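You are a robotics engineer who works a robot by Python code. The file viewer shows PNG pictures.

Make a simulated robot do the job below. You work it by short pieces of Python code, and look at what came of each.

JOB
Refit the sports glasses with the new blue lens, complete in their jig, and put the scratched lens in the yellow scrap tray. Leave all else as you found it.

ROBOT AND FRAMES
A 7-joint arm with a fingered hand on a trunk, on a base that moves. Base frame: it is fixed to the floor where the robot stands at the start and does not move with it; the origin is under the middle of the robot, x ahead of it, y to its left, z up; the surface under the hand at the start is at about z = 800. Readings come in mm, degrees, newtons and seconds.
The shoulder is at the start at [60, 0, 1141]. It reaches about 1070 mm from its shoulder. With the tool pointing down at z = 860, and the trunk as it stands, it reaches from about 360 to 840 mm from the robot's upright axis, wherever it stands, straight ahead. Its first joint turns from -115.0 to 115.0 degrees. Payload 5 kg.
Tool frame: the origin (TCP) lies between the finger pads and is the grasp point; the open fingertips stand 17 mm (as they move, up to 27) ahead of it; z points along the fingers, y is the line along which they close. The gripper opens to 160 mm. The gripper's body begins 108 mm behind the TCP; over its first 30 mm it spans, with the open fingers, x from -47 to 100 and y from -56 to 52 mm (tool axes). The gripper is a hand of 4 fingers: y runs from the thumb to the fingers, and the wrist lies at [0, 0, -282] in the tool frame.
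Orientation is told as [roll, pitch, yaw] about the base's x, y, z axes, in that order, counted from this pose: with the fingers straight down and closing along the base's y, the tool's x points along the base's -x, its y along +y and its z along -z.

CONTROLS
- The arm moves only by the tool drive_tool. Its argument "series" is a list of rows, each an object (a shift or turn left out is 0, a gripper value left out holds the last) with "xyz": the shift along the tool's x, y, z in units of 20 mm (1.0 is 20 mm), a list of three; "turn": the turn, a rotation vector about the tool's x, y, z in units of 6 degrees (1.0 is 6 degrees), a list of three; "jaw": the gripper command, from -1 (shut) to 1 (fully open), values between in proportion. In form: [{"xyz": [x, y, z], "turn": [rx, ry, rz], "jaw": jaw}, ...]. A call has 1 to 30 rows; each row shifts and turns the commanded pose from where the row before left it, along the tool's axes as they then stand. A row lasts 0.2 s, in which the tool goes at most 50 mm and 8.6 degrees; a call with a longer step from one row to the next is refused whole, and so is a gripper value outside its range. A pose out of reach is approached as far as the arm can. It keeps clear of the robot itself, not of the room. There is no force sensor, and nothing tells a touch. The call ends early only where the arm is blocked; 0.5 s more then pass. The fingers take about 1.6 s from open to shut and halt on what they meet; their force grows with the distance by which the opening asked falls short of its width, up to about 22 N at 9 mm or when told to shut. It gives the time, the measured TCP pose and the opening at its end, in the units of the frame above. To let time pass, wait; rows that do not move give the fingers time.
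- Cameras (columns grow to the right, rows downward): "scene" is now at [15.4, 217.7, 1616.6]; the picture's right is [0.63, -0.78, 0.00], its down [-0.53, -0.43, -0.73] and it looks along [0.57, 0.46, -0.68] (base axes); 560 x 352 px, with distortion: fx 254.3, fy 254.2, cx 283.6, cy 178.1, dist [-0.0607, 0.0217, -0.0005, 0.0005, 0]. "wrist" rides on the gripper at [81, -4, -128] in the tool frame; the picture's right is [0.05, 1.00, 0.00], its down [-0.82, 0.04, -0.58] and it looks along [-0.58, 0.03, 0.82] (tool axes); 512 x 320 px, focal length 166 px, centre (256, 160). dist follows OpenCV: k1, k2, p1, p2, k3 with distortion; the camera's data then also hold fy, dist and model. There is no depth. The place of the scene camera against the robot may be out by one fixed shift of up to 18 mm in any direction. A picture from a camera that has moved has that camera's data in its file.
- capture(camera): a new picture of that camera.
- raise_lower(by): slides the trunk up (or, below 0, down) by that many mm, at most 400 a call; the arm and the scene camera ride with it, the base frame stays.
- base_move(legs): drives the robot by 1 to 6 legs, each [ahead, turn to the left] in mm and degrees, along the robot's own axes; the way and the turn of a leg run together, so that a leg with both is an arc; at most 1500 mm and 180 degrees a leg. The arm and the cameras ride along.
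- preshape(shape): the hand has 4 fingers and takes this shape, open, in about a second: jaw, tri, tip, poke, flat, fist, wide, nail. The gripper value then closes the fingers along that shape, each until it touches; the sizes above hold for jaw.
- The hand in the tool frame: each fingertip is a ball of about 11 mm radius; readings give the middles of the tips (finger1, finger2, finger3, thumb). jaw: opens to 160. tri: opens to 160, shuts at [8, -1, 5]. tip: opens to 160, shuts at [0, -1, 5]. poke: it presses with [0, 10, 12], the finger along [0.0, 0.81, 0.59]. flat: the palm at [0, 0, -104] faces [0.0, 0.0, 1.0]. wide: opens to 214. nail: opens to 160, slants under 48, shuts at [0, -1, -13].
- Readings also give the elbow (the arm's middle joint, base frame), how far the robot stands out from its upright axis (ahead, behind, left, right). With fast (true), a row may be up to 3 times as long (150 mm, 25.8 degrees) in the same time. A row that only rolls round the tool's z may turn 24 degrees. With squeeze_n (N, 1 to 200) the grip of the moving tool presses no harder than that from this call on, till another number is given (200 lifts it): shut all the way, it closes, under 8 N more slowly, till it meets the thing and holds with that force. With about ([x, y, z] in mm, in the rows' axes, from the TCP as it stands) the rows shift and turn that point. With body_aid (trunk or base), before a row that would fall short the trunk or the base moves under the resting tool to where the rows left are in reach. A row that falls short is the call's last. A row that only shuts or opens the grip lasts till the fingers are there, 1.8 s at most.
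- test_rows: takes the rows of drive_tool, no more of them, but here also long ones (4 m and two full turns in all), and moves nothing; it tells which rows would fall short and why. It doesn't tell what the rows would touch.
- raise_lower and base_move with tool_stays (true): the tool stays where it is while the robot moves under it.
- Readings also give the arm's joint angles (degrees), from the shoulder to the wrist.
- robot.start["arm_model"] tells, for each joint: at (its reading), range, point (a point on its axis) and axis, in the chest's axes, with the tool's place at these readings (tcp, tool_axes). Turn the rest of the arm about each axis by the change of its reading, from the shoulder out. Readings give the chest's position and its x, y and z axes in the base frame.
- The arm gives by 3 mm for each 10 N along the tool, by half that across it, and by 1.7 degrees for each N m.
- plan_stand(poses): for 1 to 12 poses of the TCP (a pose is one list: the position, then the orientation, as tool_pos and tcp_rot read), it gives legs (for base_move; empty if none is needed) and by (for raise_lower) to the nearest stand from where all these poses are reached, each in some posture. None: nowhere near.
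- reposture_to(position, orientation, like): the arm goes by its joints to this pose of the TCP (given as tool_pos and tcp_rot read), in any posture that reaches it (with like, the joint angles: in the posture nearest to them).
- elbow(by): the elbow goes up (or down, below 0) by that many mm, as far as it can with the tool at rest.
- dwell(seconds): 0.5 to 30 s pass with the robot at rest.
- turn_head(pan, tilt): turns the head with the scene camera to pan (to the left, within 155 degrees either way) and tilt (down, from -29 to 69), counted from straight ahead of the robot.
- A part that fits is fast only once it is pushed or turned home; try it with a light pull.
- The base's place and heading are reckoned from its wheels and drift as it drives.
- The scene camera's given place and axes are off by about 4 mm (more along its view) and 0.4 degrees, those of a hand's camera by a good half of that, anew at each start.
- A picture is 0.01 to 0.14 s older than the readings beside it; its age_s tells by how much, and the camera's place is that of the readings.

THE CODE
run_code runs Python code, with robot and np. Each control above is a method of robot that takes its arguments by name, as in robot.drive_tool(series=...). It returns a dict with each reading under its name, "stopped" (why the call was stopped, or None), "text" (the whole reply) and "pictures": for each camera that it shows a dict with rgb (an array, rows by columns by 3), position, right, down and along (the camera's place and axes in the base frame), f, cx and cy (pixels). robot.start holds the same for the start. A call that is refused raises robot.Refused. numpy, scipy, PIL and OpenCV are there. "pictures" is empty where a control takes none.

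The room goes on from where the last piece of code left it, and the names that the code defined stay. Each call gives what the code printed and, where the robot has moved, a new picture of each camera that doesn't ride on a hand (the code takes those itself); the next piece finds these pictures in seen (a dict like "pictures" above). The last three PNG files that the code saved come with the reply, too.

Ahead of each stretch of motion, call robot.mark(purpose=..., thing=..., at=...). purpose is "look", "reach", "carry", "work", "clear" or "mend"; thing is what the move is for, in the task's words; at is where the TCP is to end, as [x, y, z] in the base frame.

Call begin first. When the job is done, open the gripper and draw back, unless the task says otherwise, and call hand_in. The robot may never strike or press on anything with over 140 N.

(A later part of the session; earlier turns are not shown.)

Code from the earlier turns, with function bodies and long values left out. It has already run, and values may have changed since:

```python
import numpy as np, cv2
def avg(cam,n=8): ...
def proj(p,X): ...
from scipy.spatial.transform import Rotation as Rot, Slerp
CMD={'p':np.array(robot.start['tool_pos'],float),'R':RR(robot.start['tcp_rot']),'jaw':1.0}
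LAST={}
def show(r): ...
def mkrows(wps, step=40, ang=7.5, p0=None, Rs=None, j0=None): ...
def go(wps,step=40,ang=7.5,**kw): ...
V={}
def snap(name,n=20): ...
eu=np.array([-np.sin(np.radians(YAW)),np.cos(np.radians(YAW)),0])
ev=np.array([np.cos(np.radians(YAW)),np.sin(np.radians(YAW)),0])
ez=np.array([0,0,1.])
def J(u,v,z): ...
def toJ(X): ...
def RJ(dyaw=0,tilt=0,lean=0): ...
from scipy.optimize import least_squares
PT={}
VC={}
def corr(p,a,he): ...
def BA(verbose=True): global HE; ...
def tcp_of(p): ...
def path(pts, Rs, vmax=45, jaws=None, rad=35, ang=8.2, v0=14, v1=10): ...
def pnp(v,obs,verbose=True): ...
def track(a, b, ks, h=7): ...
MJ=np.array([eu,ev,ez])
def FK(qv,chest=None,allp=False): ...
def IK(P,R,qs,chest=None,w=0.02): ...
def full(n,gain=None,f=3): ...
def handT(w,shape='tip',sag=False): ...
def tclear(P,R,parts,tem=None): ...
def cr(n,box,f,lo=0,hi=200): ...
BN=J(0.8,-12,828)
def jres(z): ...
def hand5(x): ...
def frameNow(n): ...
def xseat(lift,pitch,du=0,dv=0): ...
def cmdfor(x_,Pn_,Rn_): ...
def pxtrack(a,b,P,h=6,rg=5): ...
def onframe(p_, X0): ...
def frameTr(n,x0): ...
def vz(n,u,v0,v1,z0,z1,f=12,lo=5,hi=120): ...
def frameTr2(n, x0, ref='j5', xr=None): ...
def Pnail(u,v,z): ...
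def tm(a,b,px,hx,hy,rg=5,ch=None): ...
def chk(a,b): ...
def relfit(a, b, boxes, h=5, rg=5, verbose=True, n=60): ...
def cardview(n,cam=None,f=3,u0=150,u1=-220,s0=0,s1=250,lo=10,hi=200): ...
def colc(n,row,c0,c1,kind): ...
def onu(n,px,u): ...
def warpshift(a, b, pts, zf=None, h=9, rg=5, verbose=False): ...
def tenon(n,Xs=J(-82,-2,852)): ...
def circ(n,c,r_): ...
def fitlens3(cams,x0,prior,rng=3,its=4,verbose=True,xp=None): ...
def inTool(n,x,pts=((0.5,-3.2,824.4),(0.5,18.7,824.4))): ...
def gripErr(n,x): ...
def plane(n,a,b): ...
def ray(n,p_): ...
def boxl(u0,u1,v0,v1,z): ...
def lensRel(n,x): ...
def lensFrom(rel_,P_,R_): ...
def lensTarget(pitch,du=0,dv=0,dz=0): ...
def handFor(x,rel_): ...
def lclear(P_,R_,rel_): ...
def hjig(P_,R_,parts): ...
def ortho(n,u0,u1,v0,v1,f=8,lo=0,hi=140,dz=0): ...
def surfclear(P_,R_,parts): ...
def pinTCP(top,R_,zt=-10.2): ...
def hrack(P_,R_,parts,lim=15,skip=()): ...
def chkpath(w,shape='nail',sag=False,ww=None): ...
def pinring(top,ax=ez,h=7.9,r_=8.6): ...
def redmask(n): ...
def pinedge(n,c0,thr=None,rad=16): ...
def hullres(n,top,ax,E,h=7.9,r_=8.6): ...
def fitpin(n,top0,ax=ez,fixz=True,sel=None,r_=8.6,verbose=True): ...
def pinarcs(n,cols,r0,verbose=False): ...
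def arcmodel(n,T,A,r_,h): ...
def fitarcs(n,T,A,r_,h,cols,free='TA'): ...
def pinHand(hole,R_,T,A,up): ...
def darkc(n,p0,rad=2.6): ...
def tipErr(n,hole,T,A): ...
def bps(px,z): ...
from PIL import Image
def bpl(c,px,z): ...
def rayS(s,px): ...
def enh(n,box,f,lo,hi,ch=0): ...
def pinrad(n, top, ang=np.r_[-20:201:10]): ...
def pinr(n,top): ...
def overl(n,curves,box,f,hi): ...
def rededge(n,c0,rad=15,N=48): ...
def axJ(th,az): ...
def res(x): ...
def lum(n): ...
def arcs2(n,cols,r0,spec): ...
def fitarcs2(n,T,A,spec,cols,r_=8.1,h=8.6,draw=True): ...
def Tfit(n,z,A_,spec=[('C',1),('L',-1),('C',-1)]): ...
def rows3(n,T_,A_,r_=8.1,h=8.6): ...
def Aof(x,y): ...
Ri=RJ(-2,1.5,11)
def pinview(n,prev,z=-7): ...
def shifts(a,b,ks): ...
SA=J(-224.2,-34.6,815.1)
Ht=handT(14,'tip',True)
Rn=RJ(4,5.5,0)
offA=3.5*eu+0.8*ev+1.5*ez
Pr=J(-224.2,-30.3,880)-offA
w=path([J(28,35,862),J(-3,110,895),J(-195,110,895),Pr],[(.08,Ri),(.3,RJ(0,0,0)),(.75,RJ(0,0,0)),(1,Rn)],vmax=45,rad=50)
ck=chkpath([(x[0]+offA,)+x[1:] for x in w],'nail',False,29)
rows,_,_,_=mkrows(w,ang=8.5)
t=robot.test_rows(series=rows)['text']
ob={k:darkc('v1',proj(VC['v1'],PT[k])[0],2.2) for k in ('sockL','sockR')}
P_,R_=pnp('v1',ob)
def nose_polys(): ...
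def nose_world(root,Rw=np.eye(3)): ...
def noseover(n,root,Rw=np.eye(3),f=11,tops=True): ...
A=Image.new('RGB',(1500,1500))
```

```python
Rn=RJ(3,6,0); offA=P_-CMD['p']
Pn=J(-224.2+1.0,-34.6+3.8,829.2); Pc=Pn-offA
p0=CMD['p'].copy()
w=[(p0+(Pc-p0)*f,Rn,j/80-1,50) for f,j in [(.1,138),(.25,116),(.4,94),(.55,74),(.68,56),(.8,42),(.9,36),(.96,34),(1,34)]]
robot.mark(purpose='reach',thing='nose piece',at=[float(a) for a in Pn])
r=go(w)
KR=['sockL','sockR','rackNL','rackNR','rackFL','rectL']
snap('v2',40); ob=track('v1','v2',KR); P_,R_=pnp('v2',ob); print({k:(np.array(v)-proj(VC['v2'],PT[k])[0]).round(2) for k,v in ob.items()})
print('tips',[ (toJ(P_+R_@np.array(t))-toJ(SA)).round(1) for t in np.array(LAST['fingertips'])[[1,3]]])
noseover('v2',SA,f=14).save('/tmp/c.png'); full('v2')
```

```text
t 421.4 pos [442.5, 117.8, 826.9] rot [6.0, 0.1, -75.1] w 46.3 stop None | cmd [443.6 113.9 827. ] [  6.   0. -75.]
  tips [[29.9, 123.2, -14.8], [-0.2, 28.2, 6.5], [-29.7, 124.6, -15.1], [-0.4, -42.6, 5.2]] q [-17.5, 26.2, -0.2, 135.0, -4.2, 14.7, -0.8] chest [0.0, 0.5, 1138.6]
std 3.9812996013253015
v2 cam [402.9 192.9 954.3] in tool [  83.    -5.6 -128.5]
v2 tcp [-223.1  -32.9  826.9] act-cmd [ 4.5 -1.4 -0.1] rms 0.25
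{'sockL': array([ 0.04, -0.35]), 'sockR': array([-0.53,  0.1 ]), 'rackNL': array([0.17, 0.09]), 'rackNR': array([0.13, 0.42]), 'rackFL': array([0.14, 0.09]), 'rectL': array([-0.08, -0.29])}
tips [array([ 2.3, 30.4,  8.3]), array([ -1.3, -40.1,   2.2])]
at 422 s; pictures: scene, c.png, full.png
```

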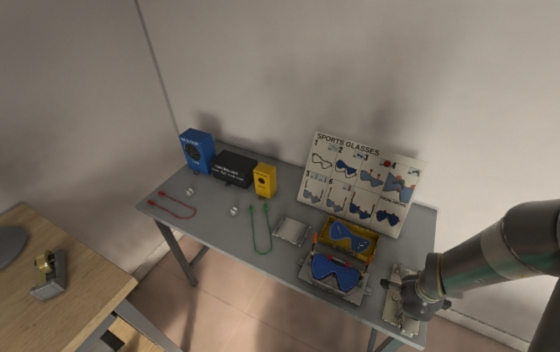

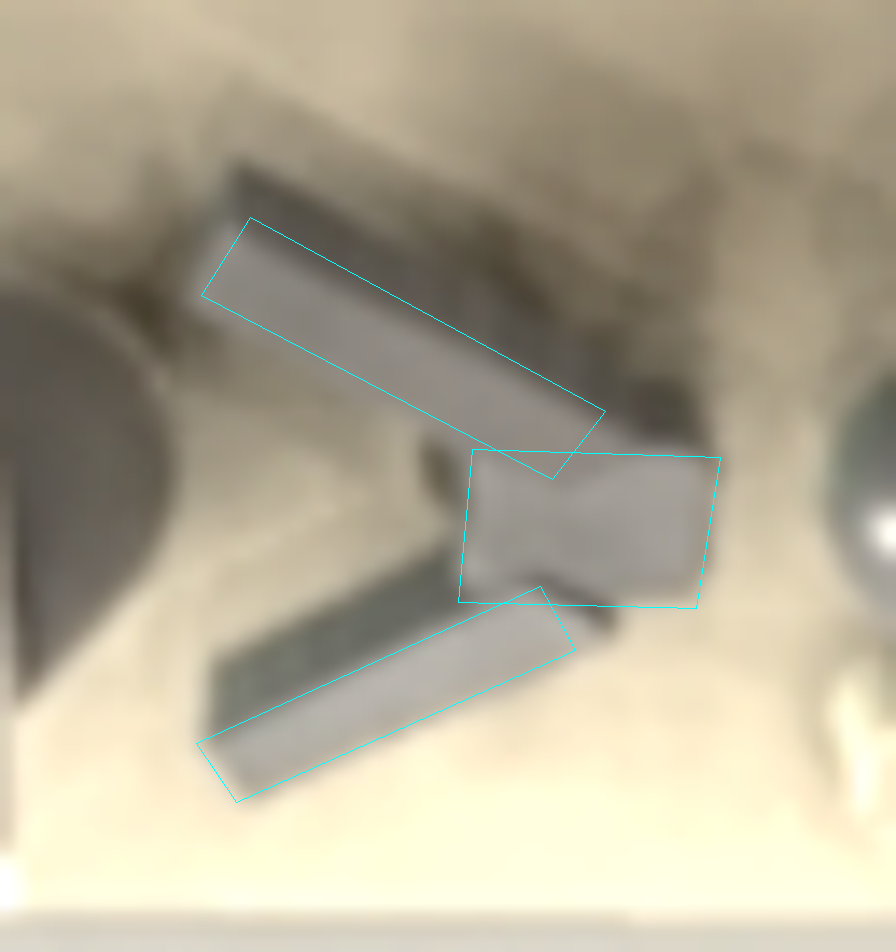

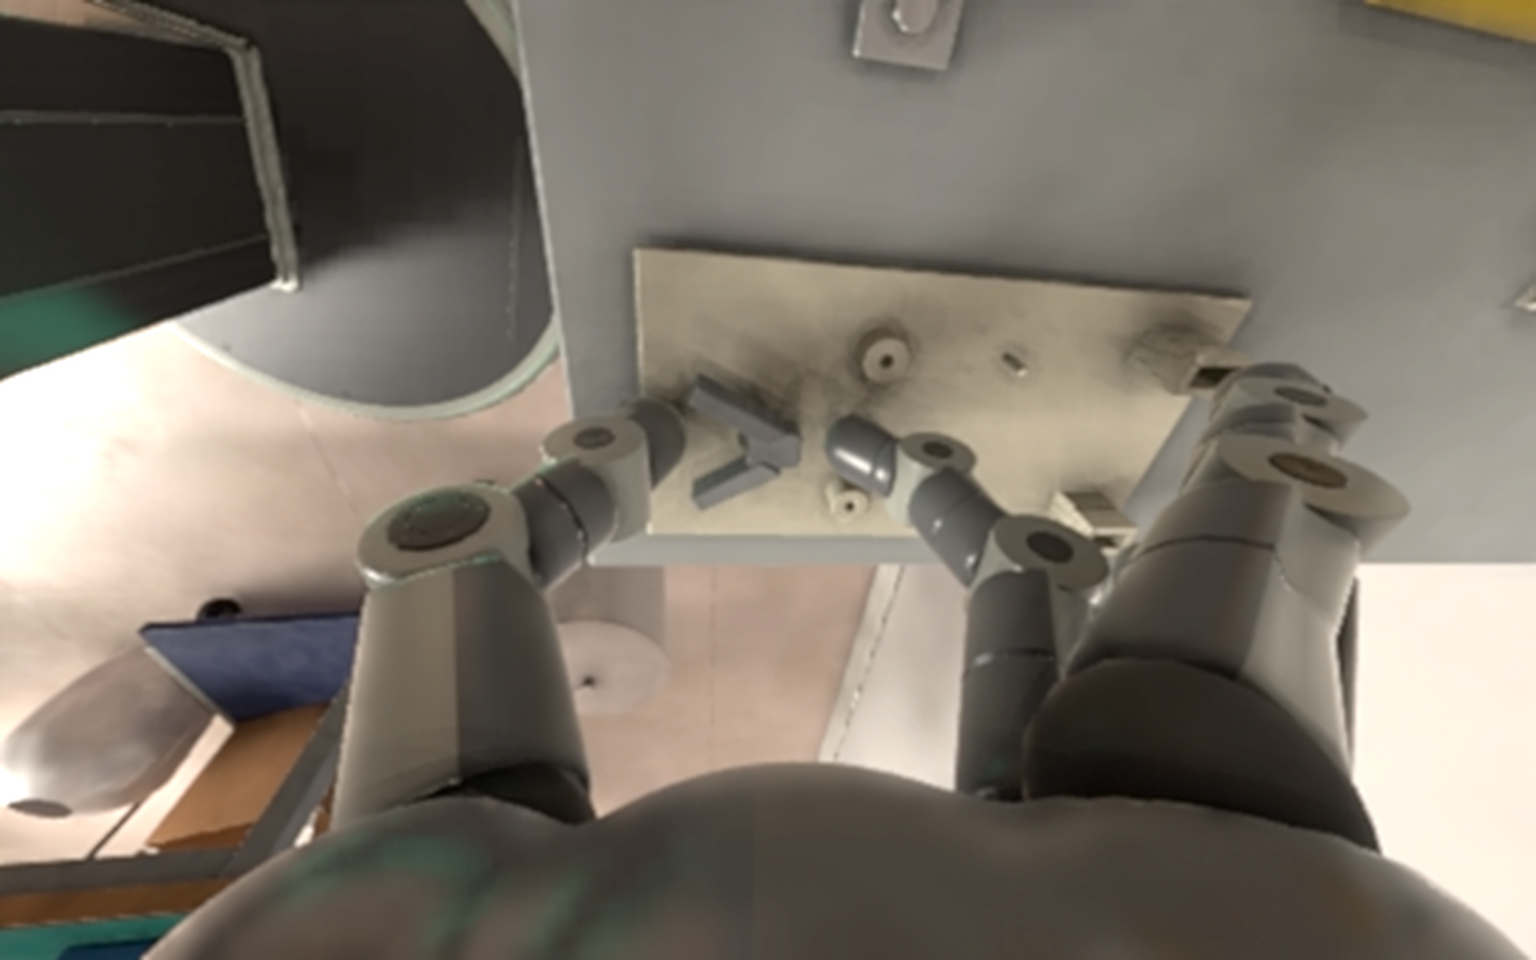

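```python
dl=Pn-P_; print((MJ@dl).round(1)); p0=CMD['p'].copy()
r=go([(p0+dl[2]*ez,Rn,40/80-1),(p0+dl,Rn,34/80-1),(p0+dl,Rn,28/80-1)],squeeze_n=10)
snap('v3',40); ob=track('v1','v3',KR); P_,R_=pnp('v3',ob); print({k:(np.array(v)-proj(VC['v3'],PT[k])[0]).round(2) for k,v in ob.items()})
print('tips',[ (toJ(P_+R_@np.array(t))-toJ(SA)).round(1) for t in np.array(LAST['fingertips'])[[1,3]]])
noseover('v3',SA,f=14).save('/tmp/c.png')
```

```text
[-0.1  2.1  2.3]
t 422.8 pos [444.3, 117.8, 830.3] rot [6.0, 0.1, -75.1] w 28.3 stop None | cmd [445.7 114.3 829.3] [  6.   0. -75.]
  tips [[30.6, 123.0, -14.5], [0.5, 22.6, 5.9], [-29.7, 124.6, -15.1], [0.1, -26.6, 4.0]] q [-17.3, 25.9, -0.1, 134.7, -4.4, 15.4, -1.1] chest [0.1, 0.5, 1138.5]
std 3.403097738616759
v3 cam [407.3 192.2 956.4] in tool [  81.6   -3.4 -127. ]
v3 tcp [-223.9  -29.6  829.5] act-cmd [ 3.8 -0.2  0.2] rms 0.26
{'sockL': array([ 0.12, -0.38]), 'sockR': array([-0.37, -0.06]), 'rackNL': array([0.06, 0.29]), 'rackFL': array([-0.24,  0.29]), 'rectL': array([ 0.37, -0.18])}
tips [array([ 1.9, 28. , 11. ]), array([ -0.9, -21. ,   7.6])]
at 423 s; pictures: scene, c.png
```

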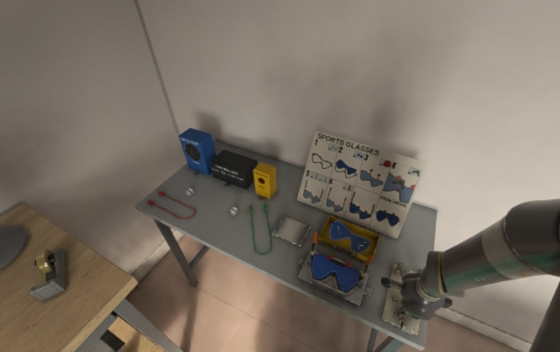

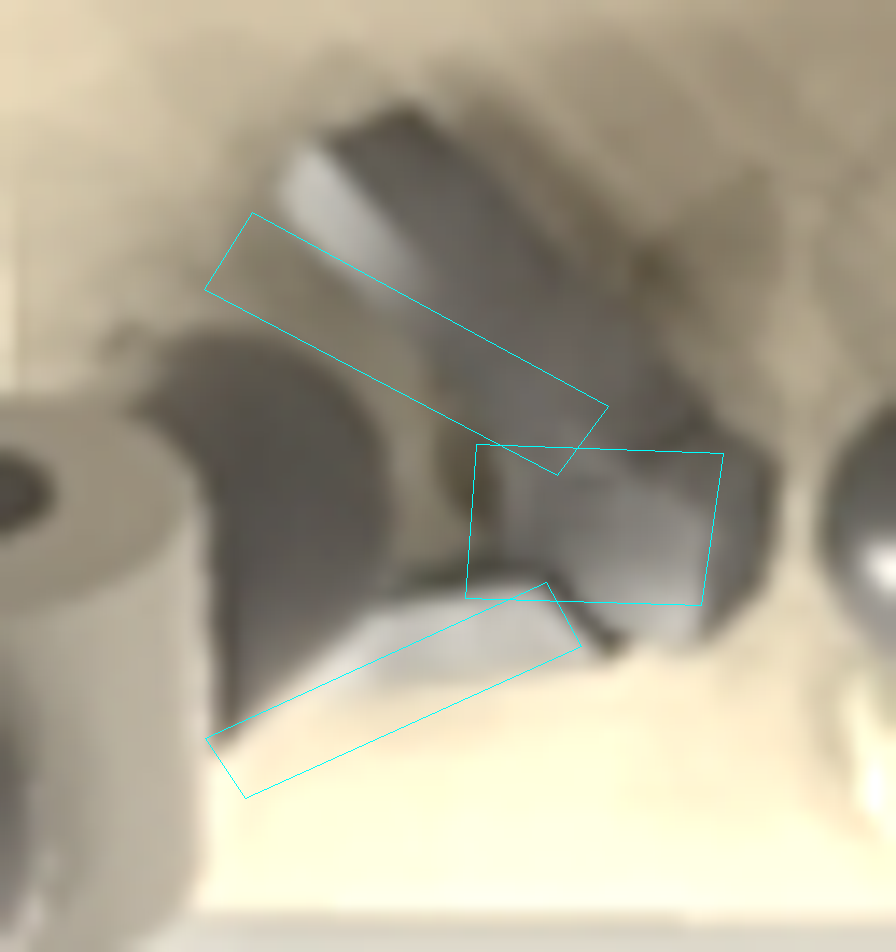

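```python
snap('v3',80); ob=track('v1','v3',KR); P_,R_=pnp('v3',ob)
box=(215,112,285,182); im=V['v3']['rgb'][box[1]:box[3],box[0]:box[2]]
cr('v3',box,15,np.percentile(im,1),np.percentile(im,80)).save('/tmp/c.png')
V['sv3']=avg('scene',30); cr('sv3',(378,290,428,340),18,0,220).save('/tmp/s.png')
```

```text
std 3.898202186321695
v3 cam [407.3 192.2 956.4] in tool [  81.6   -3.4 -127. ]
v3 tcp [-223.9  -29.6  829.5] act-cmd [ 3.8 -0.2  0.2] rms 0.26
std 0.7694457407518142
at 423 s; pictures: c.png, s.png
```

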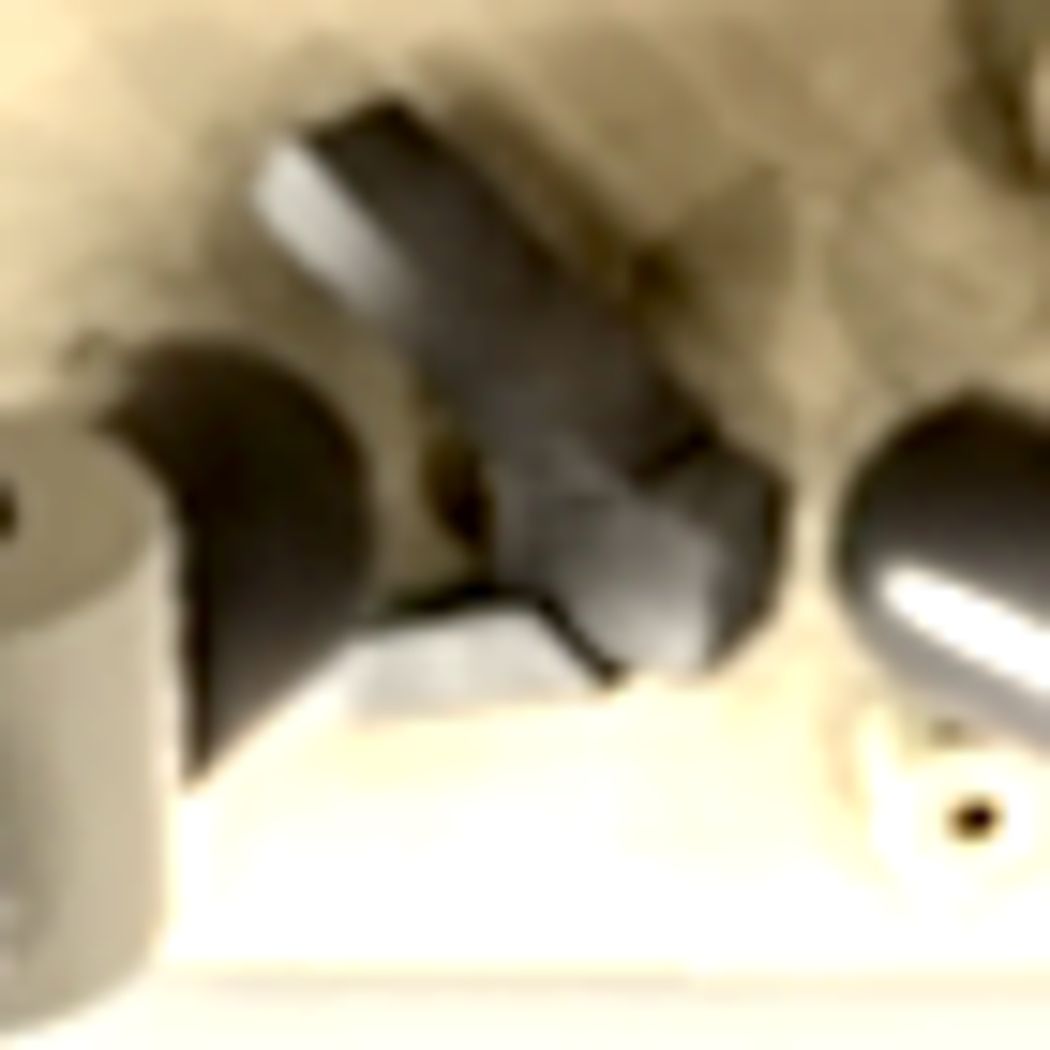

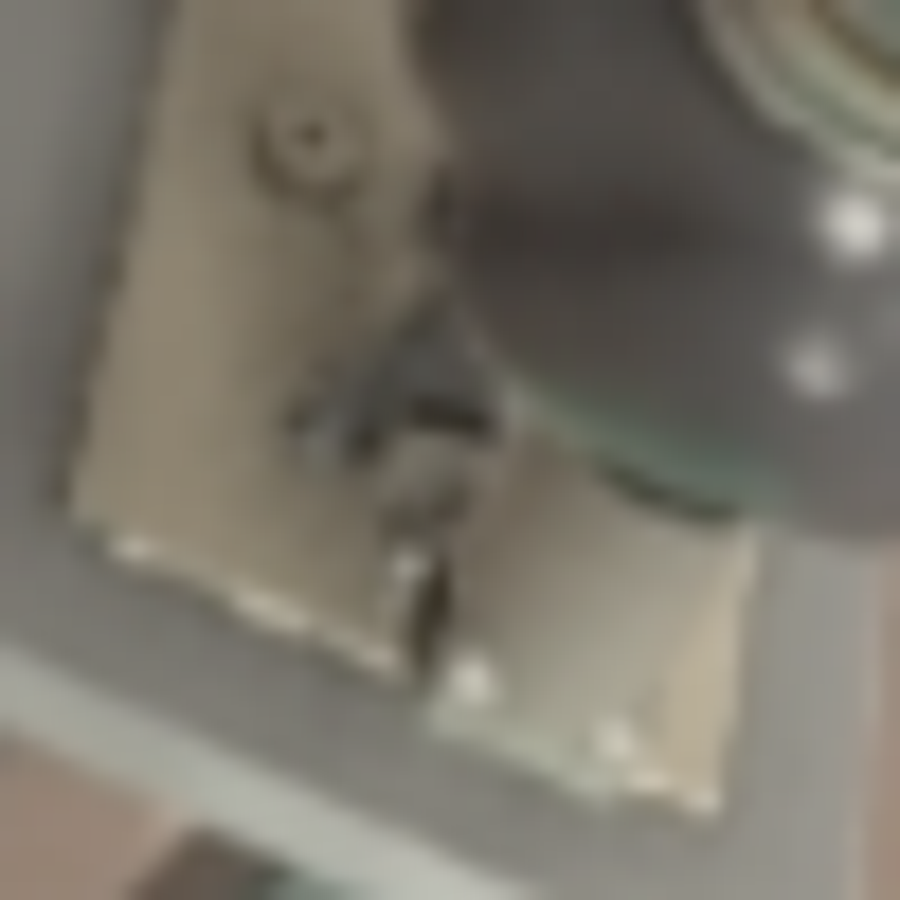

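```python
def nose_polys():
    hub=np.array([(6,12.2),(-6,12.2),(-6,-4),(6,-4)]); out=[]
    def prism(p,z0,z1):
        a=np.c_[p,np.broadcast_to(z1,len(p))]; b=np.c_[p,np.broadcast_to(z0,len(p))]
        return [np.vstack([a,a[:1]]),np.vstack([b,b[:1]])]
    out+=prism(hub,0,9)
    for s_ in (1,-1):
        wg=np.array([(22.0*s_,-18.6),(17*s_,-21.4),(4.2*s_,1.2),(8.2*s_,7.0)]); z1=np.array([10.7,10.7,9.5,9.5]); out+=prism(wg,z1-9,z1)
    return out
def Rw_(x): return Rot.from_rotvec(ez*np.radians(x[0])).as_matrix()@Rot.from_rotvec(-eu*np.radians(x[1])).as_matrix()@Rot.from_rotvec(ev*np.radians(x[2])).as_matrix()
def fitnose(n,cs,x0,f,org,pri=None):
    M=np.array([c[1] for c in cs],float); U=np.array([c[0] for c in cs],float)/f+org-.5
    fn=lambda x:np.r_[(proj(VC[n],J(*x[:3])+(M@MJ)@Rw_(x[3:]).T)-U).ravel(),[] if pri is None else (x-x0)*pri]
    s=least_squares(fn,x0); cov=np.linalg.inv(s.jac.T@s.jac)*.3**2
    print(n,'root',s.x[:3].round(1),'yaw,tilt,lean',s.x[3:].round(1),'rms',np.sqrt((s.fun**2).mean()).round(2),'sd',np.sqrt(np.diag(cov)).round(1)); return s.x
cs=[((300,140),(22,-18.6,10.7)),((395,95),(22,-18.6,1.7)),((248,195),(17,-21.4,10.7)),((525,600),(-4.2,1.2,9.5)),((605,690),(-8.2,7,9.5)),((715,545),(6,12.2,9)),((700,675),(-6,12.2,9)),((785,485),(6,12.2,0)),((775,605),(-6,12.2,0)),((700,425),(8.2,7,.5)),((625,485),(8.2,7,9.5))]
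x3=fitnose('v3',cs,np.array([-224,-30,818,-15,25,0.]),15,(215,112))
W=nose_world(J(*x3[:3]),Rw_(x3[3:])); overl('v3',W+pinring(SA,ez,12,6.5),box,15,150).save('/tmp/c.png')
for k in (1,3,5): print(toJ(W[k][:4]).round(1).tolist())
print('stem tip',toJ(J(*x3[:3])-5.7*Rw_(x3[3:])@ez).round(1),'socket',toJ(SA))
```

```text
v3 root [-224.6  -27.6  813.3] yaw,tilt,lean [-5.5 38.9 11.3] rms 0.65 sd [0.4 0.2 0.7 0.9 1.1 1.4]
[[-219.6, -18.3, 821.9], [-231.4, -18.0, 820.1], [-230.2, -30.5, 809.9], [-218.4, -30.9, 811.7]]
[[-201.7, -43.7, 806.3], [-206.4, -45.7, 803.8], [-220.6, -27.1, 815.1], [-217.1, -22.7, 819.3]]
[[-245.2, -42.5, 799.6], [-240.0, -44.8, 798.6], [-228.9, -26.9, 813.8], [-233.3, -22.3, 816.8]]
stem tip [-223.8  -24.   809. ] socket [-224.2  -34.6  815.1]
at 423 s; pictures: c.png
```

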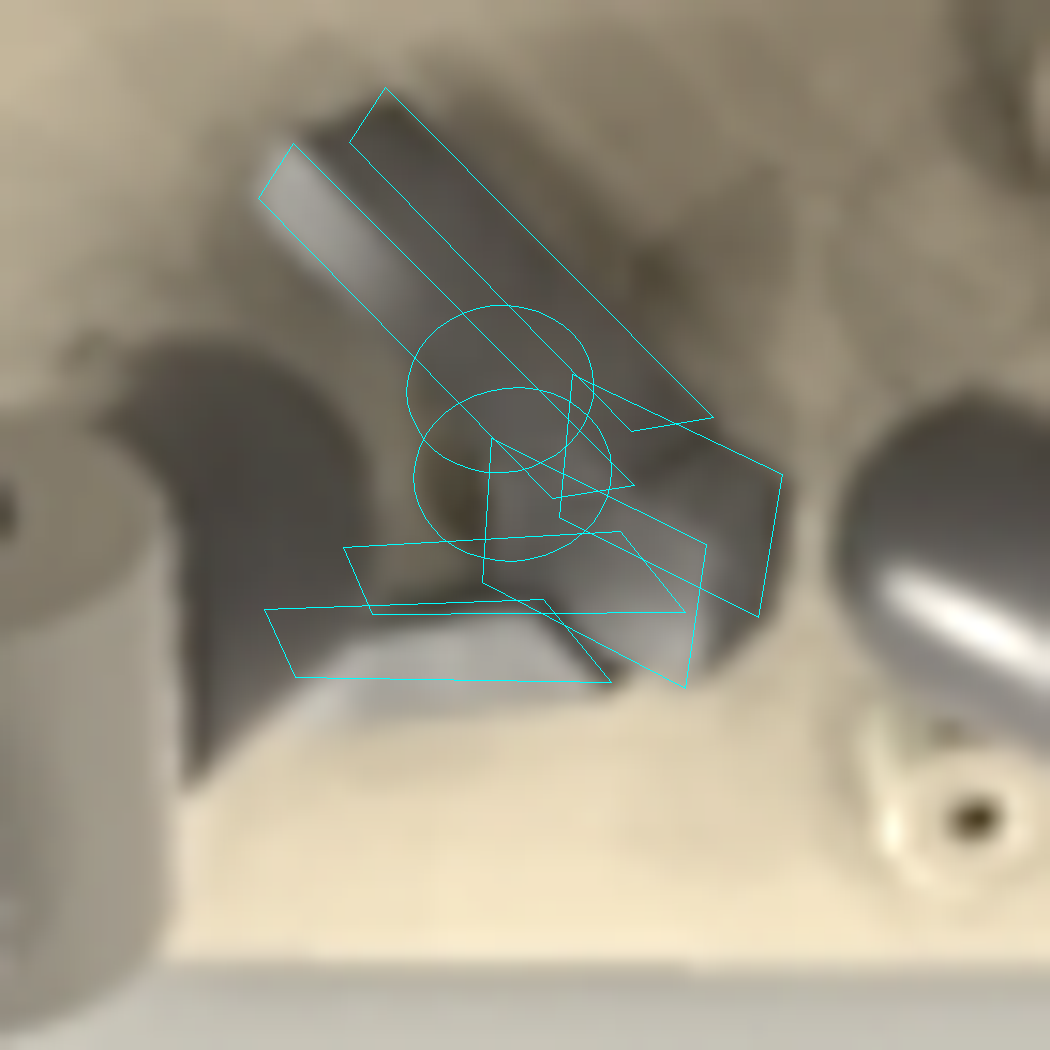

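```python
qs=np.array(LAST['joint angles'])
for le in (0,15,25,32,38):
    qq=qs.copy()
    for f in np.linspace(.2,1,5): qq,e=IK(J(-224,-22,870-50*f),RJ(-90*f,0,le*f),qq)
    print(le,qq.round(0),round(e,1),toJ(FK(qq,None,True)[2][5]).round(0))
for le in (25,32,38):
    w=path([J(-227,-29,862),J(-227,-40,875)],[(.4,Rn),(1,RJ(-90,0,le))],vmax=45,rad=20)+[(J(-227,-20,818),RJ(-90,0,le),None,50)]
    rows,_,_,_=mkrows(w,ang=8.5); print(le,len(rows),robot.test_rows(series=rows)['text'][:300])
```

```text
0 [-36.  32. -21. 128.  20.  28.  63.] 0.0 [-224.  -22. 1102.]
15 [-17.  27.   1. 140.  46.  -3.  51.] 0.0 [-224.  -95. 1092.]
25 [ 12.  32.  32. 147.  46. -30.  58.] 0.0 [-224. -141. 1075.]
32 [ 15.  36.  36. 147.  48. -38.  59.] 15.9 [-219. -144. 1066.]
38 [ 12.  37.  33. 147.  46. -44.  65.] 29.3 [-211. -148. 1056.]
25 15 would fall short: row 11, 12, 13 (row 11: joint 4 at its end (1 is at the shoulder); short by 3.0 mm and 6.0 degrees; another posture of the arm reaches the last pose; with body_aid the robot looks for a place from which the rows are in reach)
fingertips at the last pose, as now bent (base frame): [
32 16 would fall short: row 9, 10, 11, 12, 13 (row 9: joint 4 at its end (1 is at the shoulder); short by 3.0 mm and 8.0 degrees; the last pose is in reach with the trunk moved by 100.0 mm; with body_aid the robot looks for a place from which the rows are in reach)
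fingertips at the last pose, as now bent
38 16 would fall short: row 8, 9, 10, 11, 12, 13 (row 8: joint 4 at its end (1 is at the shoulder); short by 3.0 mm and 8.0 degrees; the last pose is in reach with the trunk moved by 100.0 mm; with body_aid the robot looks for a place from which the rows are in reach)
fingertips at the last pose, as now b
at 423 s; pictures: scene
```

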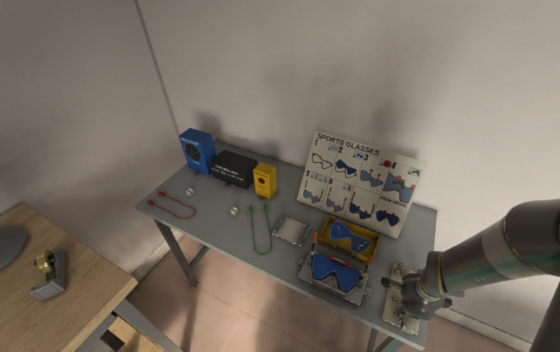

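```python
Rx=RJ(-92,0,8); offA=3.8*eu+0.2*ez
p0=CMD['p'].copy(); Ph=J(-223,-22,872)-offA
sl=Slerp([0,1],Rot.from_matrix([Rn,Rx]))
w=[(p0+3*ez,Rn,36/80-1,50),(p0+14*ez,Rn,40/80-1,50),(p0+28*ez,sl(.04).as_matrix(),None,50)]
pa=p0+28*ez
for g in np.linspace(.04,1,12)[1:]: w.append((pa+(Ph-pa)*min(1,g*1.6),sl(g).as_matrix(),None,50))
rows,_,_,_=mkrows(w,ang=8.5); t=robot.test_rows(series=rows)['text']; print(len(rows),t[:200])
print(tclear(Ph+offA,Rx,handT(160,'tip')))
if 'every row is in reach' in t:
    robot.mark(purpose='mend',thing='nose piece',at=[float(a) for a in Ph])
    r=go(w,ang=8.5)
    r=robot.preshape(shape='nail'); CMD['jaw']=1; show(r)
    snap('v4',60); VC['v4']=corr(V['v4'],np.zeros(6),HE); full('v4')
    ob={k:darkc('v4',proj(VC['v4'],PT[k])[0],2.2) for k in ('sockL','sockR')}; ob.update(track('q1','v4',['rackNR','rackNL','pegR','rLb','rRa','jigFR'])); P_,R_=pnp('v4',ob); print({k:(np.array(v)-proj(VC['v4'],PT[k])[0]).round(2) for k,v in ob.items()})
    cc=proj(VC['v4'],J(-223,-32,815))[0].astype(int); box=(int(cc[0]-32),int(cc[1]-28),int(cc[0]+32),int(cc[1]+28)); print(box); im=V['v4']['rgb'][box[1]:box[3],box[0]:box[2]]
    cr('v4',box,18,np.percentile(im,1),np.percentile(im,80)).save('/tmp/c.png')
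```

```text
14 every row is in reach
fingertips at the last pose, as now bent (base frame): [[501.0, 4.0, 891.0], [457.0, 97.0, 867.0], [442.0, -9.0, 884.0], [448.0, 146.0, 869.0]]
{'cam': 124.5, 'rod': 135.0, 'body': 80.3, 'thumb': 31.4, 'f2': 163.3, 'f1': 161.2, 'f3': 171.1}
t 426.1 pos [451.0, 119.2, 872.7] rot [-0.1, 8.2, -170.3] w 40.5 stop None | cmd [452.7 116.7 871.8] [   0.    8. -170.]
  tips [[29.9, 125.6, -15.3], [0.6, 29.8, 6.0], [-30.0, 124.3, -14.3], [0.2, -33.3, 4.4]] q [-41.5, 21.6, -25.7, 135.3, 20.8, 21.4, 68.4] chest [0.4, -0.5, 1141.3]
t 427.0 pos [451.1, 119.4, 872.7] rot [-0.1, 8.3, -170.0] w 158.9 stop None | cmd [452.7 116.7 871.8] [   0.    8. -170.]
  tips [[29.9, 125.6, -15.3], [0.2, 89.0, 7.3], [-30.0, 124.3, -14.3], [-0.3, -89.6, 6.3]] q [-41.5, 21.6, -25.7, 135.3, 20.7, 21.4, 68.3] chest [0.5, -0.3, 1141.3]
std 3.707147350651107
v4 cam [ 512.3  134.4 1010.9] in tool [  82.2   -4.4 -127.7]
v4 tcp [-223.3  -21.7  872.7] act-cmd [3.5 0.3 0.9] rms 0.47
{'sockL': array([0.5 , 0.28]), 'sockR': array([ 0.27, -0.04]), 'rackNL': array([-0.61, -0.85]), 'jigFR': array([-0.25,  0.44])}
(222, 111, 286, 167)
at 427 s; pictures: scene, full.png, c.png
```

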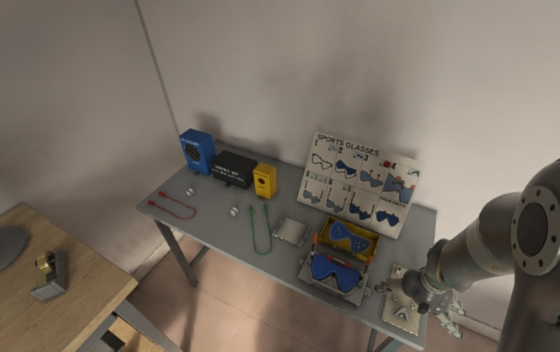

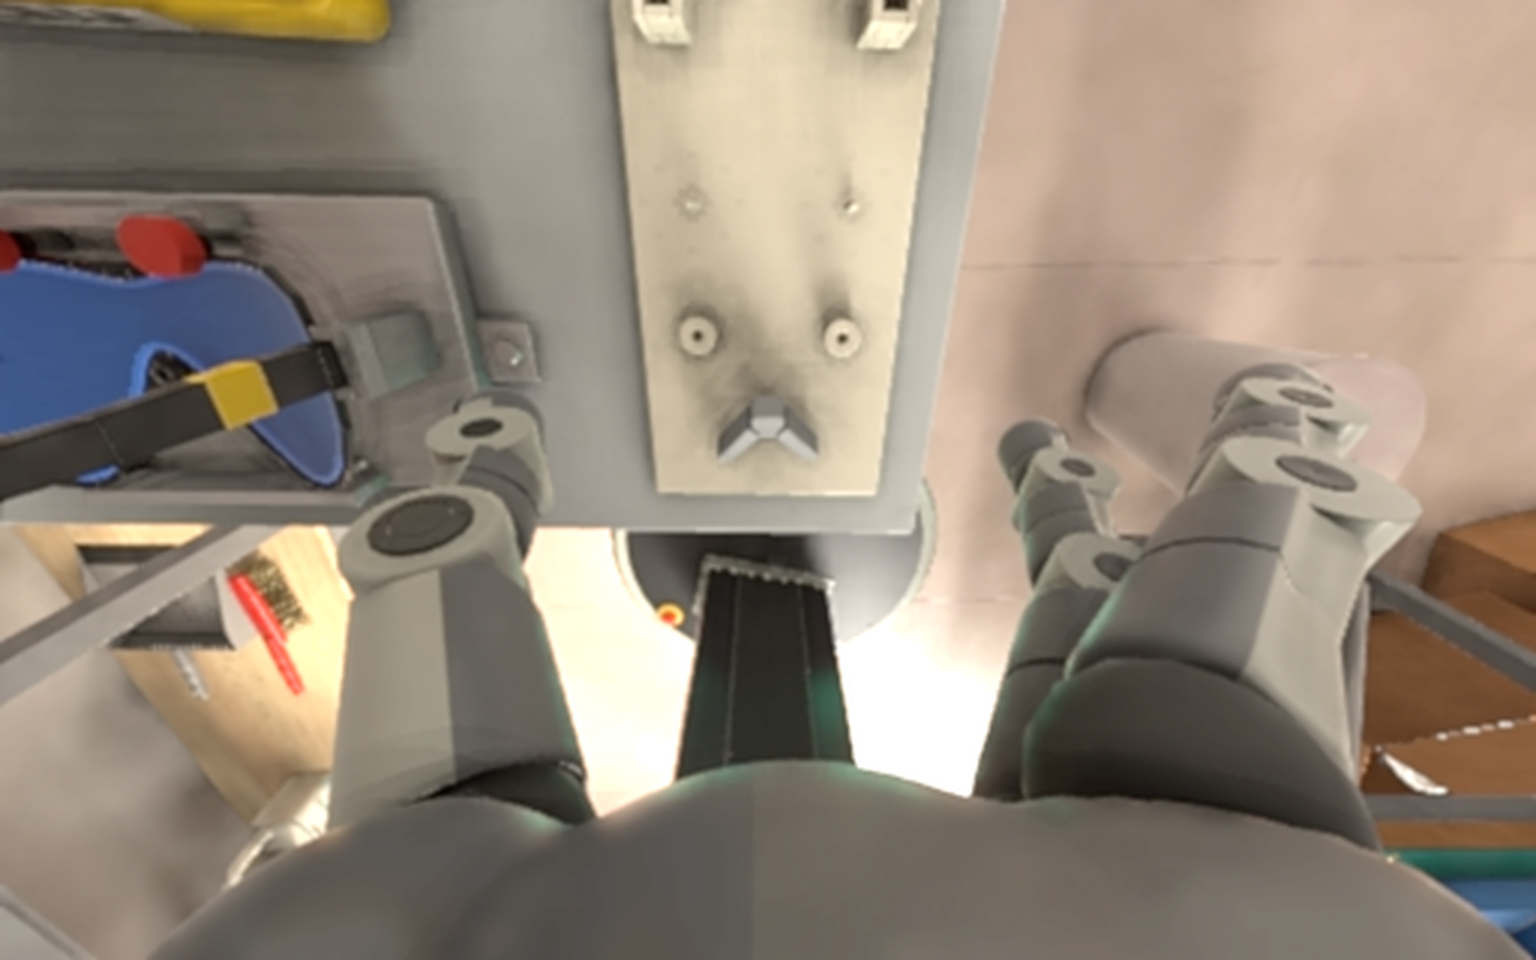

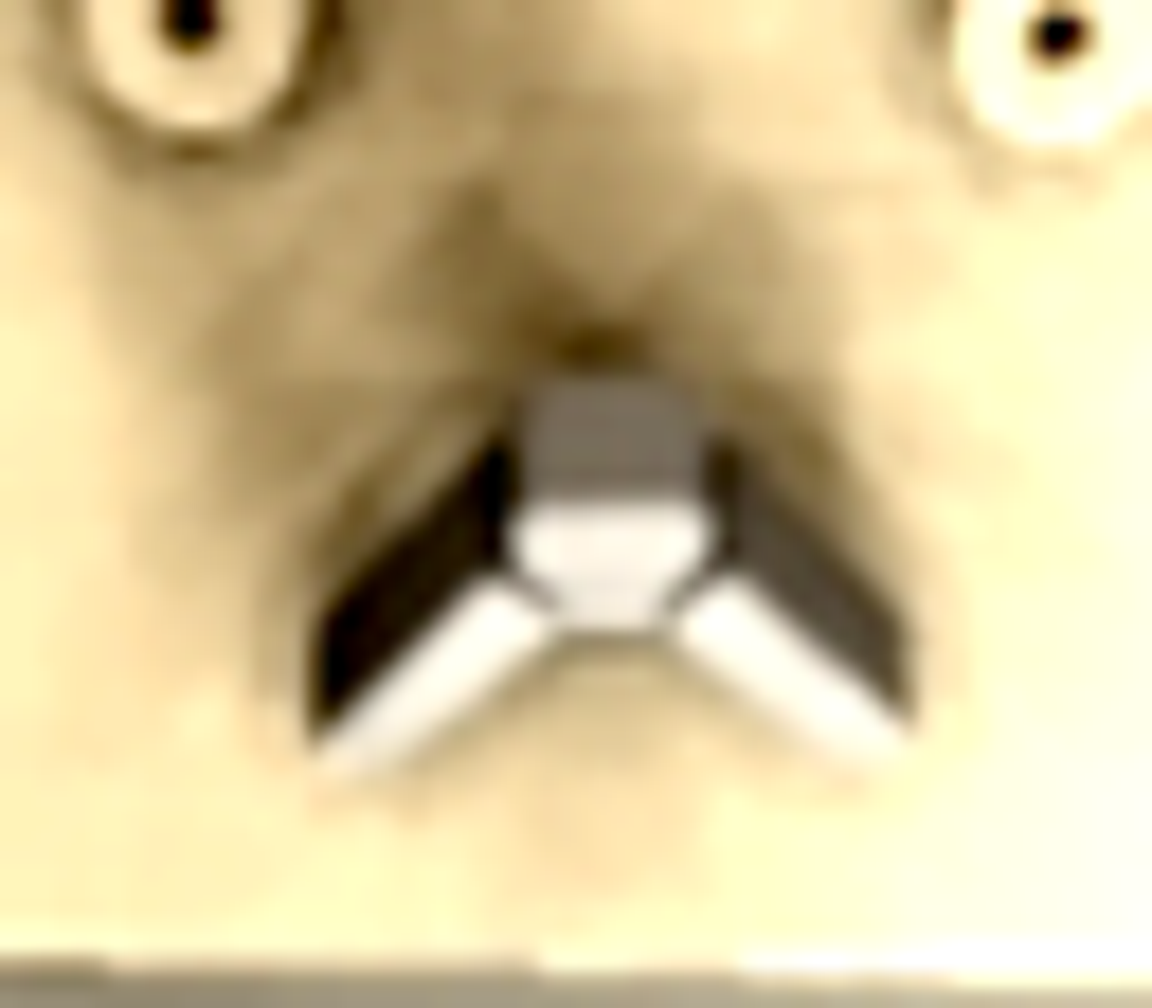

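```python
ob={k:darkc('v4',proj(VC['v4'],PT[k])[0],2.2) for k in ('sockL','sockR')}; pnp('v4',ob)
cc=proj(VC['v2'],SA+5*ez-4*ev)[0].astype(int); o2=(cc[0]-32,cc[1]-34)
# shape: 0 hub half width,1 apex f,2 hub h,3 back f, 4-6 outer tip,7-8 inner tip,9-10 root outer,11-12 root inner,13 root top,14 wing thickness
S0=np.array([6,12.2,9,-4,22,-18.6,10.7,17,-21.4,8.2,7,4.2,1.2,9.5,9])
def corner(k,s_,S):
    return {'at':(s_*S[0],S[1],S[2]),'ab':(s_*S[0],S[1],0),'bk':(0,S[3],S[2]),'ot':(s_*S[4],S[5],S[6]),'ob':(s_*S[4],S[5],S[6]-S[14]),'it':(s_*S[7],S[8],S[6]),'ib':(s_*S[7],S[8],S[6]-S[14]),
            'rot':(s_*S[9],S[10],S[13]),'rob':(s_*S[9],S[10],S[13]-S[14]),'rit':(s_*S[11],S[12],S[13])}[k]
OB={'v3':(15,(215,112),[((300,140),'ot',1),((395,95),'ob',1),((248,195),'it',1),((525,603),'rit',-1),((605,690),'rot',-1),((715,545),'at',1),((703,680),'at',-1),((785,480),'ab',1),((775,610),'ab',-1),((705,425),'rob',1),((625,485),'rot',1)]),
 'v4':(18,(222,111),[((515,503),'at',1),((710,503),'at',-1),((518,378),'ab',1),((705,378),'ab',-1),((617,632),'bk',1),((308,750),'ot',1),((313,625),'ob',1),((918,738),'ot',-1),((908,620),'ob',-1),((495,572),'rot',1),((735,570),'rot',-1),((560,622),'rit',1),((672,620),'rit',-1),((500,430),'rob',1),((735,440),'rob',-1)]),
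 'v2':(14,o2,[((236,222),'ot',1),((238,158),'ob',1),((194,282),'it',1),((714,455),'at',1),((695,602),'at',-1),((540,583),'rit',-1),((612,637),'rot',-1),((248,807),'ot',-1),((200,742),'it',-1),((211,660),'ib',-1)])}
def fn(x):
    S=x[6:21]; out=[]
    for n,(f,org,L) in OB.items():
        M=np.array([corner(k,s_,S) for _,k,s_ in L]); U=np.array([p for p,_,_ in L],float)/f+org-.5
        root,Rw=(SA,Rw_([x[21],0,0])) if n=='v2' else (J(*x[:3]),Rw_(x[3:6]))
        out.append((proj(VC[n],root+(M@MJ)@Rw.T)-U).ravel())
    return np.r_[np.concatenate(out),(S-S0)*.3]
s=least_squares(fn,np.r_[-223,-28,817,0,40,0,S0,0],loss='soft_l1',f_scale=.5); x4=s.x[:6]; SN=s.x[6:21]; print(x4.round(1),SN.round(1),s.x[21].round(1),np.sqrt((s.fun**2).mean()).round(2))
def nose_polys():
    S=SN; hub=np.array([(S[0],S[1]),(-S[0],S[1]),(-S[0],S[3]),(S[0],S[3])]); out=[]
    def prism(p,z0,z1):
        a=np.c_[p,np.broadcast_to(z1,len(p))]; b=np.c_[p,np.broadcast_to(z0,len(p))]
        return [np.vstack([a,a[:1]]),np.vstack([b,b[:1]])]
    out+=prism(hub,0,S[2])
    for s_ in (1,-1):
        wg=np.array([(S[4]*s_,S[5]),(S[7]*s_,S[8]),(S[11]*s_,S[12]),(S[9]*s_,S[10])]); z1=np.array([S[6],S[6],S[13],S[13]]); out+=prism(wg,z1-S[14],z1)
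    return out
W=nose_world(J(*x4[:3]),Rw_(x4[3:]))
for k in (1,3,5): print(toJ(W[k][:4]).round(1).tolist())
A=Image.new('RGB',(1500,760)); A.paste(overl('v3',W,(215,112,285,182),10,150),(0,0)); A.paste(overl('v4',W,(222,111,286,167),12,190),(720,0)); A.save('/tmp/c.png')
```

```text
v4 tcp [-222.9  -21.8  872.3] act-cmd [3.9 0.2 0.5] rms 0.16
[-223.6  -28.2  817.4    0.6   36.8    1.1] [  5.6  12.2   9.2  -3.8  21.9 -18.5   9.6  17.4 -21.5   7.6   6.4   3.5   0.5  10.6  10.1] 1.9 0.3
[[-217.9, -18.6, 824.7], [-229.0, -18.3, 824.5], [-229.2, -31.1, 815.0], [-218.0, -31.4, 815.1]]
[[-201.8, -43.2, 806.2], [-206.3, -45.5, 804.3], [-220.1, -28.2, 818.1], [-215.9, -23.6, 821.7]]
[[-245.7, -42.2, 805.5], [-241.1, -44.8, 803.8], [-227.0, -28.0, 818.0], [-231.1, -23.2, 821.4]]
at 427 s; pictures: c.png
```

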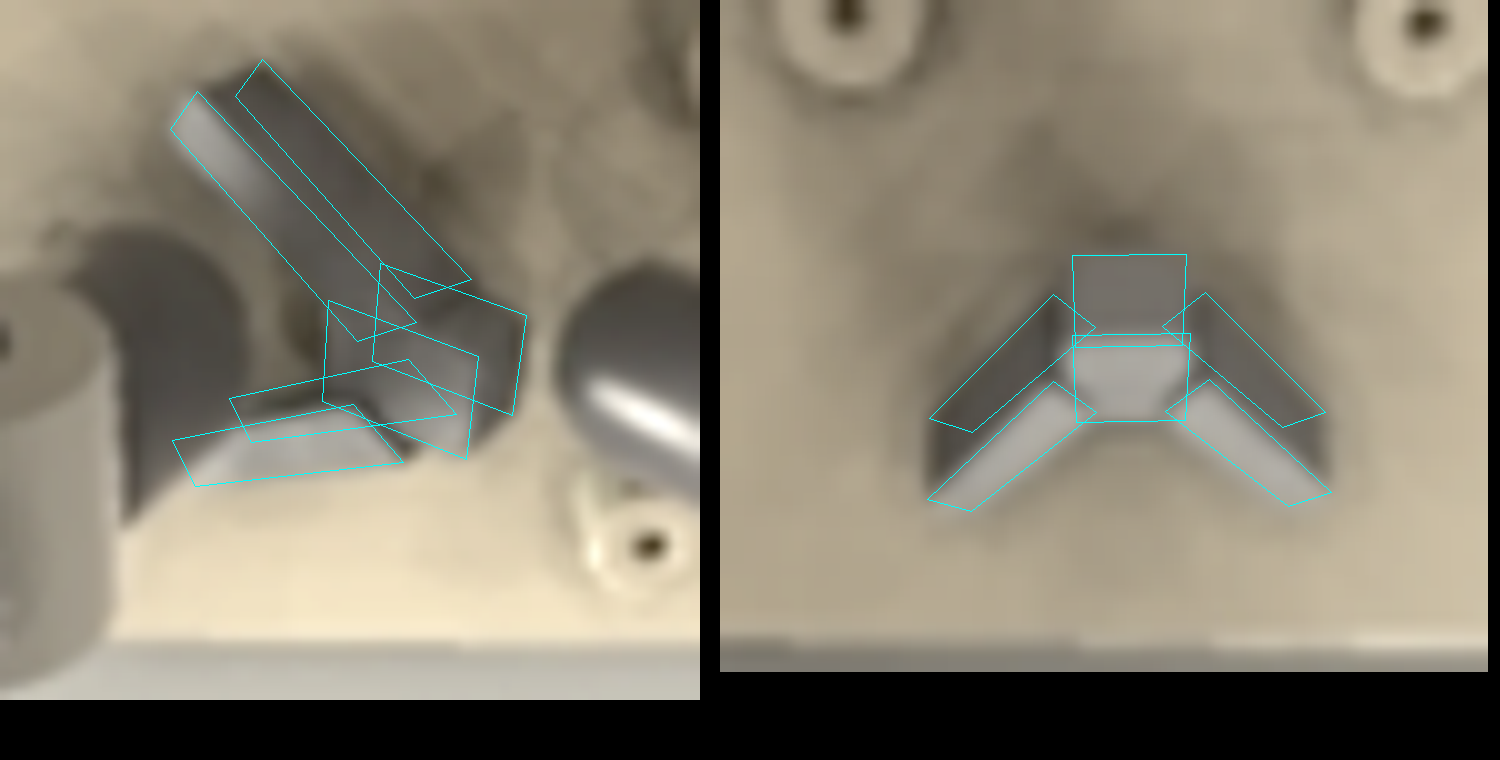

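```python
P_,R_=tcp_of(VC['v4']); offA=P_-CMD['p']
Rx=RJ(-89.4,3,8)
G=J(*x4[:3])+Rw_(x4[3:])@(np.array([0,12.5,4.3])@MJ); Pg=G-Rx@np.array([0,-0.8,-13]); print(toJ(G).round(1),toJ(Pg).round(1))
Pc=Pg-offA; p0=CMD['p'].copy(); sl=Slerp([0,1],Rot.from_matrix([CMD['R'],Rx]))
w=[(p0+(Pc-p0)*f,sl(min(1,f*4)).as_matrix(),j/80-1,50) for f,j in [(.03,140),(.06,120),(.1,100),(.14,80),(.19,60),(.25,44),(.35,36),(.5,32),(.68,30),(.83,30),(.94,30),(1,30)]]
rows,_,_,_=mkrows(w,ang=8.5); t=robot.test_rows(series=rows)['text']; print(len(rows),t[:200]); print(hrack(Pg,Rx,handT(30,'nail',True),skip=('nose',)))
if 'every row is in reach' in t:
    robot.mark(purpose='reach',thing='nose piece',at=[float(a) for a in Pg])
    r=go(w,squeeze_n=8)
    snap('v5',50); VC['v5']=corr(V['v5'],np.zeros(6),HE)
    ob={k:darkc('v5',proj(VC['v5'],PT[k])[0],2.6) for k in ('sockL','sockR')}; ob.update(track('v4','v5',['rackNR','rackNL','pegR','jigFR'])); P_,R_=pnp('v5',ob); print({k:(np.array(v)-proj(VC['v5'],PT[k])[0]).round(2) for k,v in ob.items()})
    print('grip point in tool',((G-P_)@R_).round(1))
    overl('v5',W[::2],(216,125,296,195),13,190).save('/tmp/c.png')
```

```text
[-223.6  -20.8  828.3] [-225.   -18.9  815.5]
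12 every row is in reach
fingertips at the last pose, as now bent (base frame): [[509.0, 4.0, 842.0], [476.0, 32.0, 814.0], [451.0, -9.0, 832.0], [437.0, 205.0, 806.0]]
{'thumb': ('plate', 13.0), 'f2': ('sockR', 10.2)}
t 429.9 pos [456.2, 119.5, 816.1] rot [2.8, 8.3, -167.0] w 32.0 stop None | cmd [456.  115.2 815. ] [   3.    8. -167.]
  tips [[29.9, 125.6, -15.3], [-0.6, 25.3, -12.5], [-30.0, 124.3, -14.3], [0.2, -30.9, -13.8]] q [-36.2, 30.3, -18.1, 134.1, 26.1, 11.9, 66.8] chest [0.4, -0.3, 1141.3]
std 3.5703905246896492
v5 cam [513.4 143.9 953.3] in tool [  80.4   -4.7 -127.3]
v5 tcp [-223.5  -18.9  815.8] act-cmd [5.4 0.2 0.8] rms 0.33
{'sockL': array([-0.23,  0.14]), 'sockR': array([-0.28, -0.43]), 'rackNR': array([ 0.01, -0.42]), 'rackNL': array([0.13, 0.75]), 'pegR': array([0.22, 0.24]), 'jigFR': array([ 0.17, -0.21])}
grip point in tool [ -0.    0.7 -12.6]
at 430 s; pictures: scene, c.png
```

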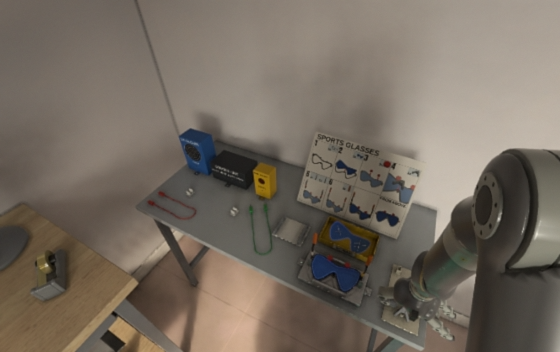

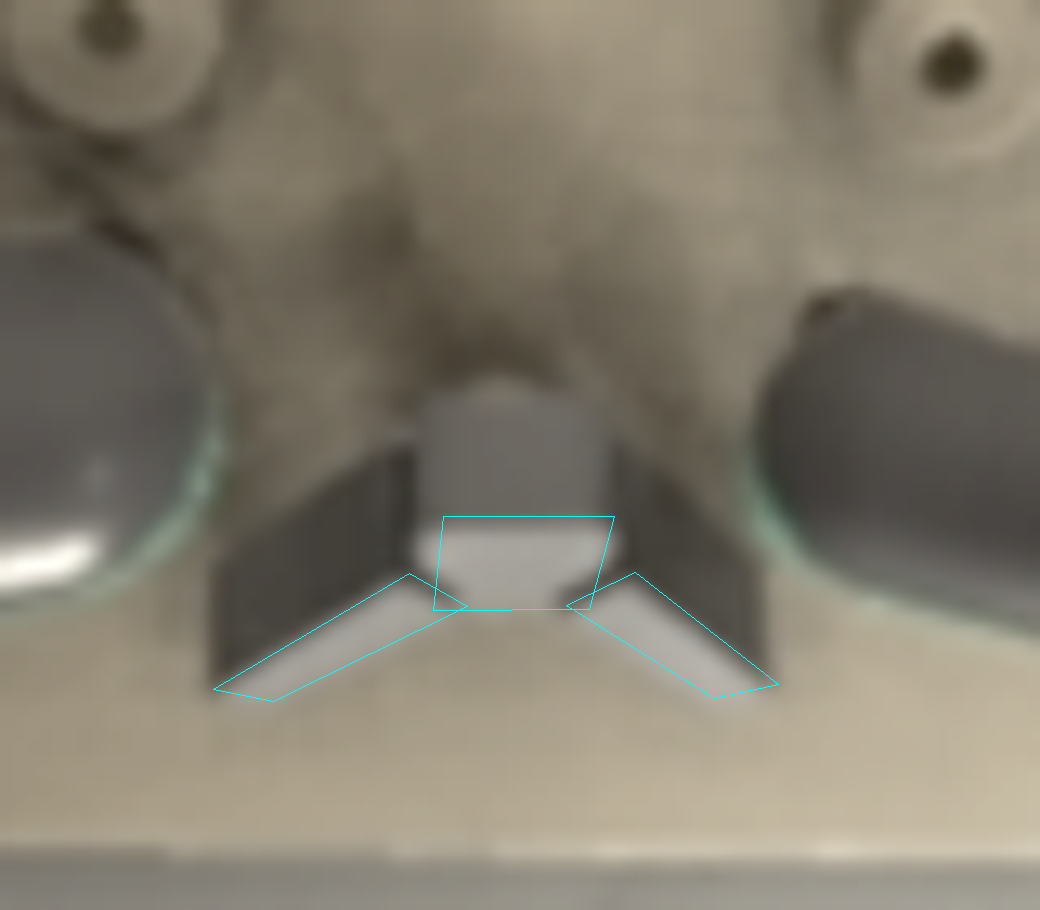

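```python
dp=Rx@np.array([0,1.0,0.2])
rows=[{'xyz':[0,1.0/20,0.2/20],'jaw':24/80-1},{'xyz':[0,0,0]},{'jaw':-1}]
r=robot.drive_tool(series=rows,squeeze_n=5); CMD['p']=CMD['p']+dp; CMD['jaw']=-1; show(r)
def rackview(n,prev,keys=('rackNR','rackNL','pegR','jigFR'),socks=('sockL','sockR')):
    snap(n,50); VC[n]=corr(V[n],np.zeros(6),HE)
    ob={k:darkc(n,proj(VC[n],PT[k])[0],2.6) for k in socks}; ob.update(track(prev,n,list(keys))); P_,R_=pnp(n,ob); print({k:(np.array(v)-proj(VC[n],PT[k])[0]).round(2) for k,v in ob.items()}); return P_,R_
P_,R_=rackview('v6','v5'); overl('v6',W[::2],(216,125,296,195),13,190).save('/tmp/c.png')
```

```text
t 431.9 pos [455.2, 117.9, 815.7] rot [2.8, 8.3, -166.9] w 9.6 stop None | cmd [456.2 114.3 814.8] [   3.    8. -167.]
  tips [[30.3, 117.3, -7.7], [-0.7, 13.9, -11.6], [-30.3, 116.0, -7.2], [0.2, -20.2, -14.3]] q [-36.0, 30.4, -18.0, 134.1, 26.1, 11.9, 66.7] chest [0.5, -0.3, 1141.3]
std 3.7918089792161194
v6 cam [513.1 143.5 952.2] in tool [  81.2   -5.6 -126.5]
v6 tcp [-224.4  -18.5  815.8] act-cmd [5.5 0.6 0.9] rms 0.31
{'sockL': array([-0.57,  0.46]), 'sockR': array([-0.17, -0.5 ]), 'rackNR': array([ 0.01, -0.04]), 'rackNL': array([0.11, 0.34]), 'pegR': array([ 0.19, -0.02]), 'jigFR': array([ 0.36, -0.16])}
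at 432 s; pictures: scene, c.png
```

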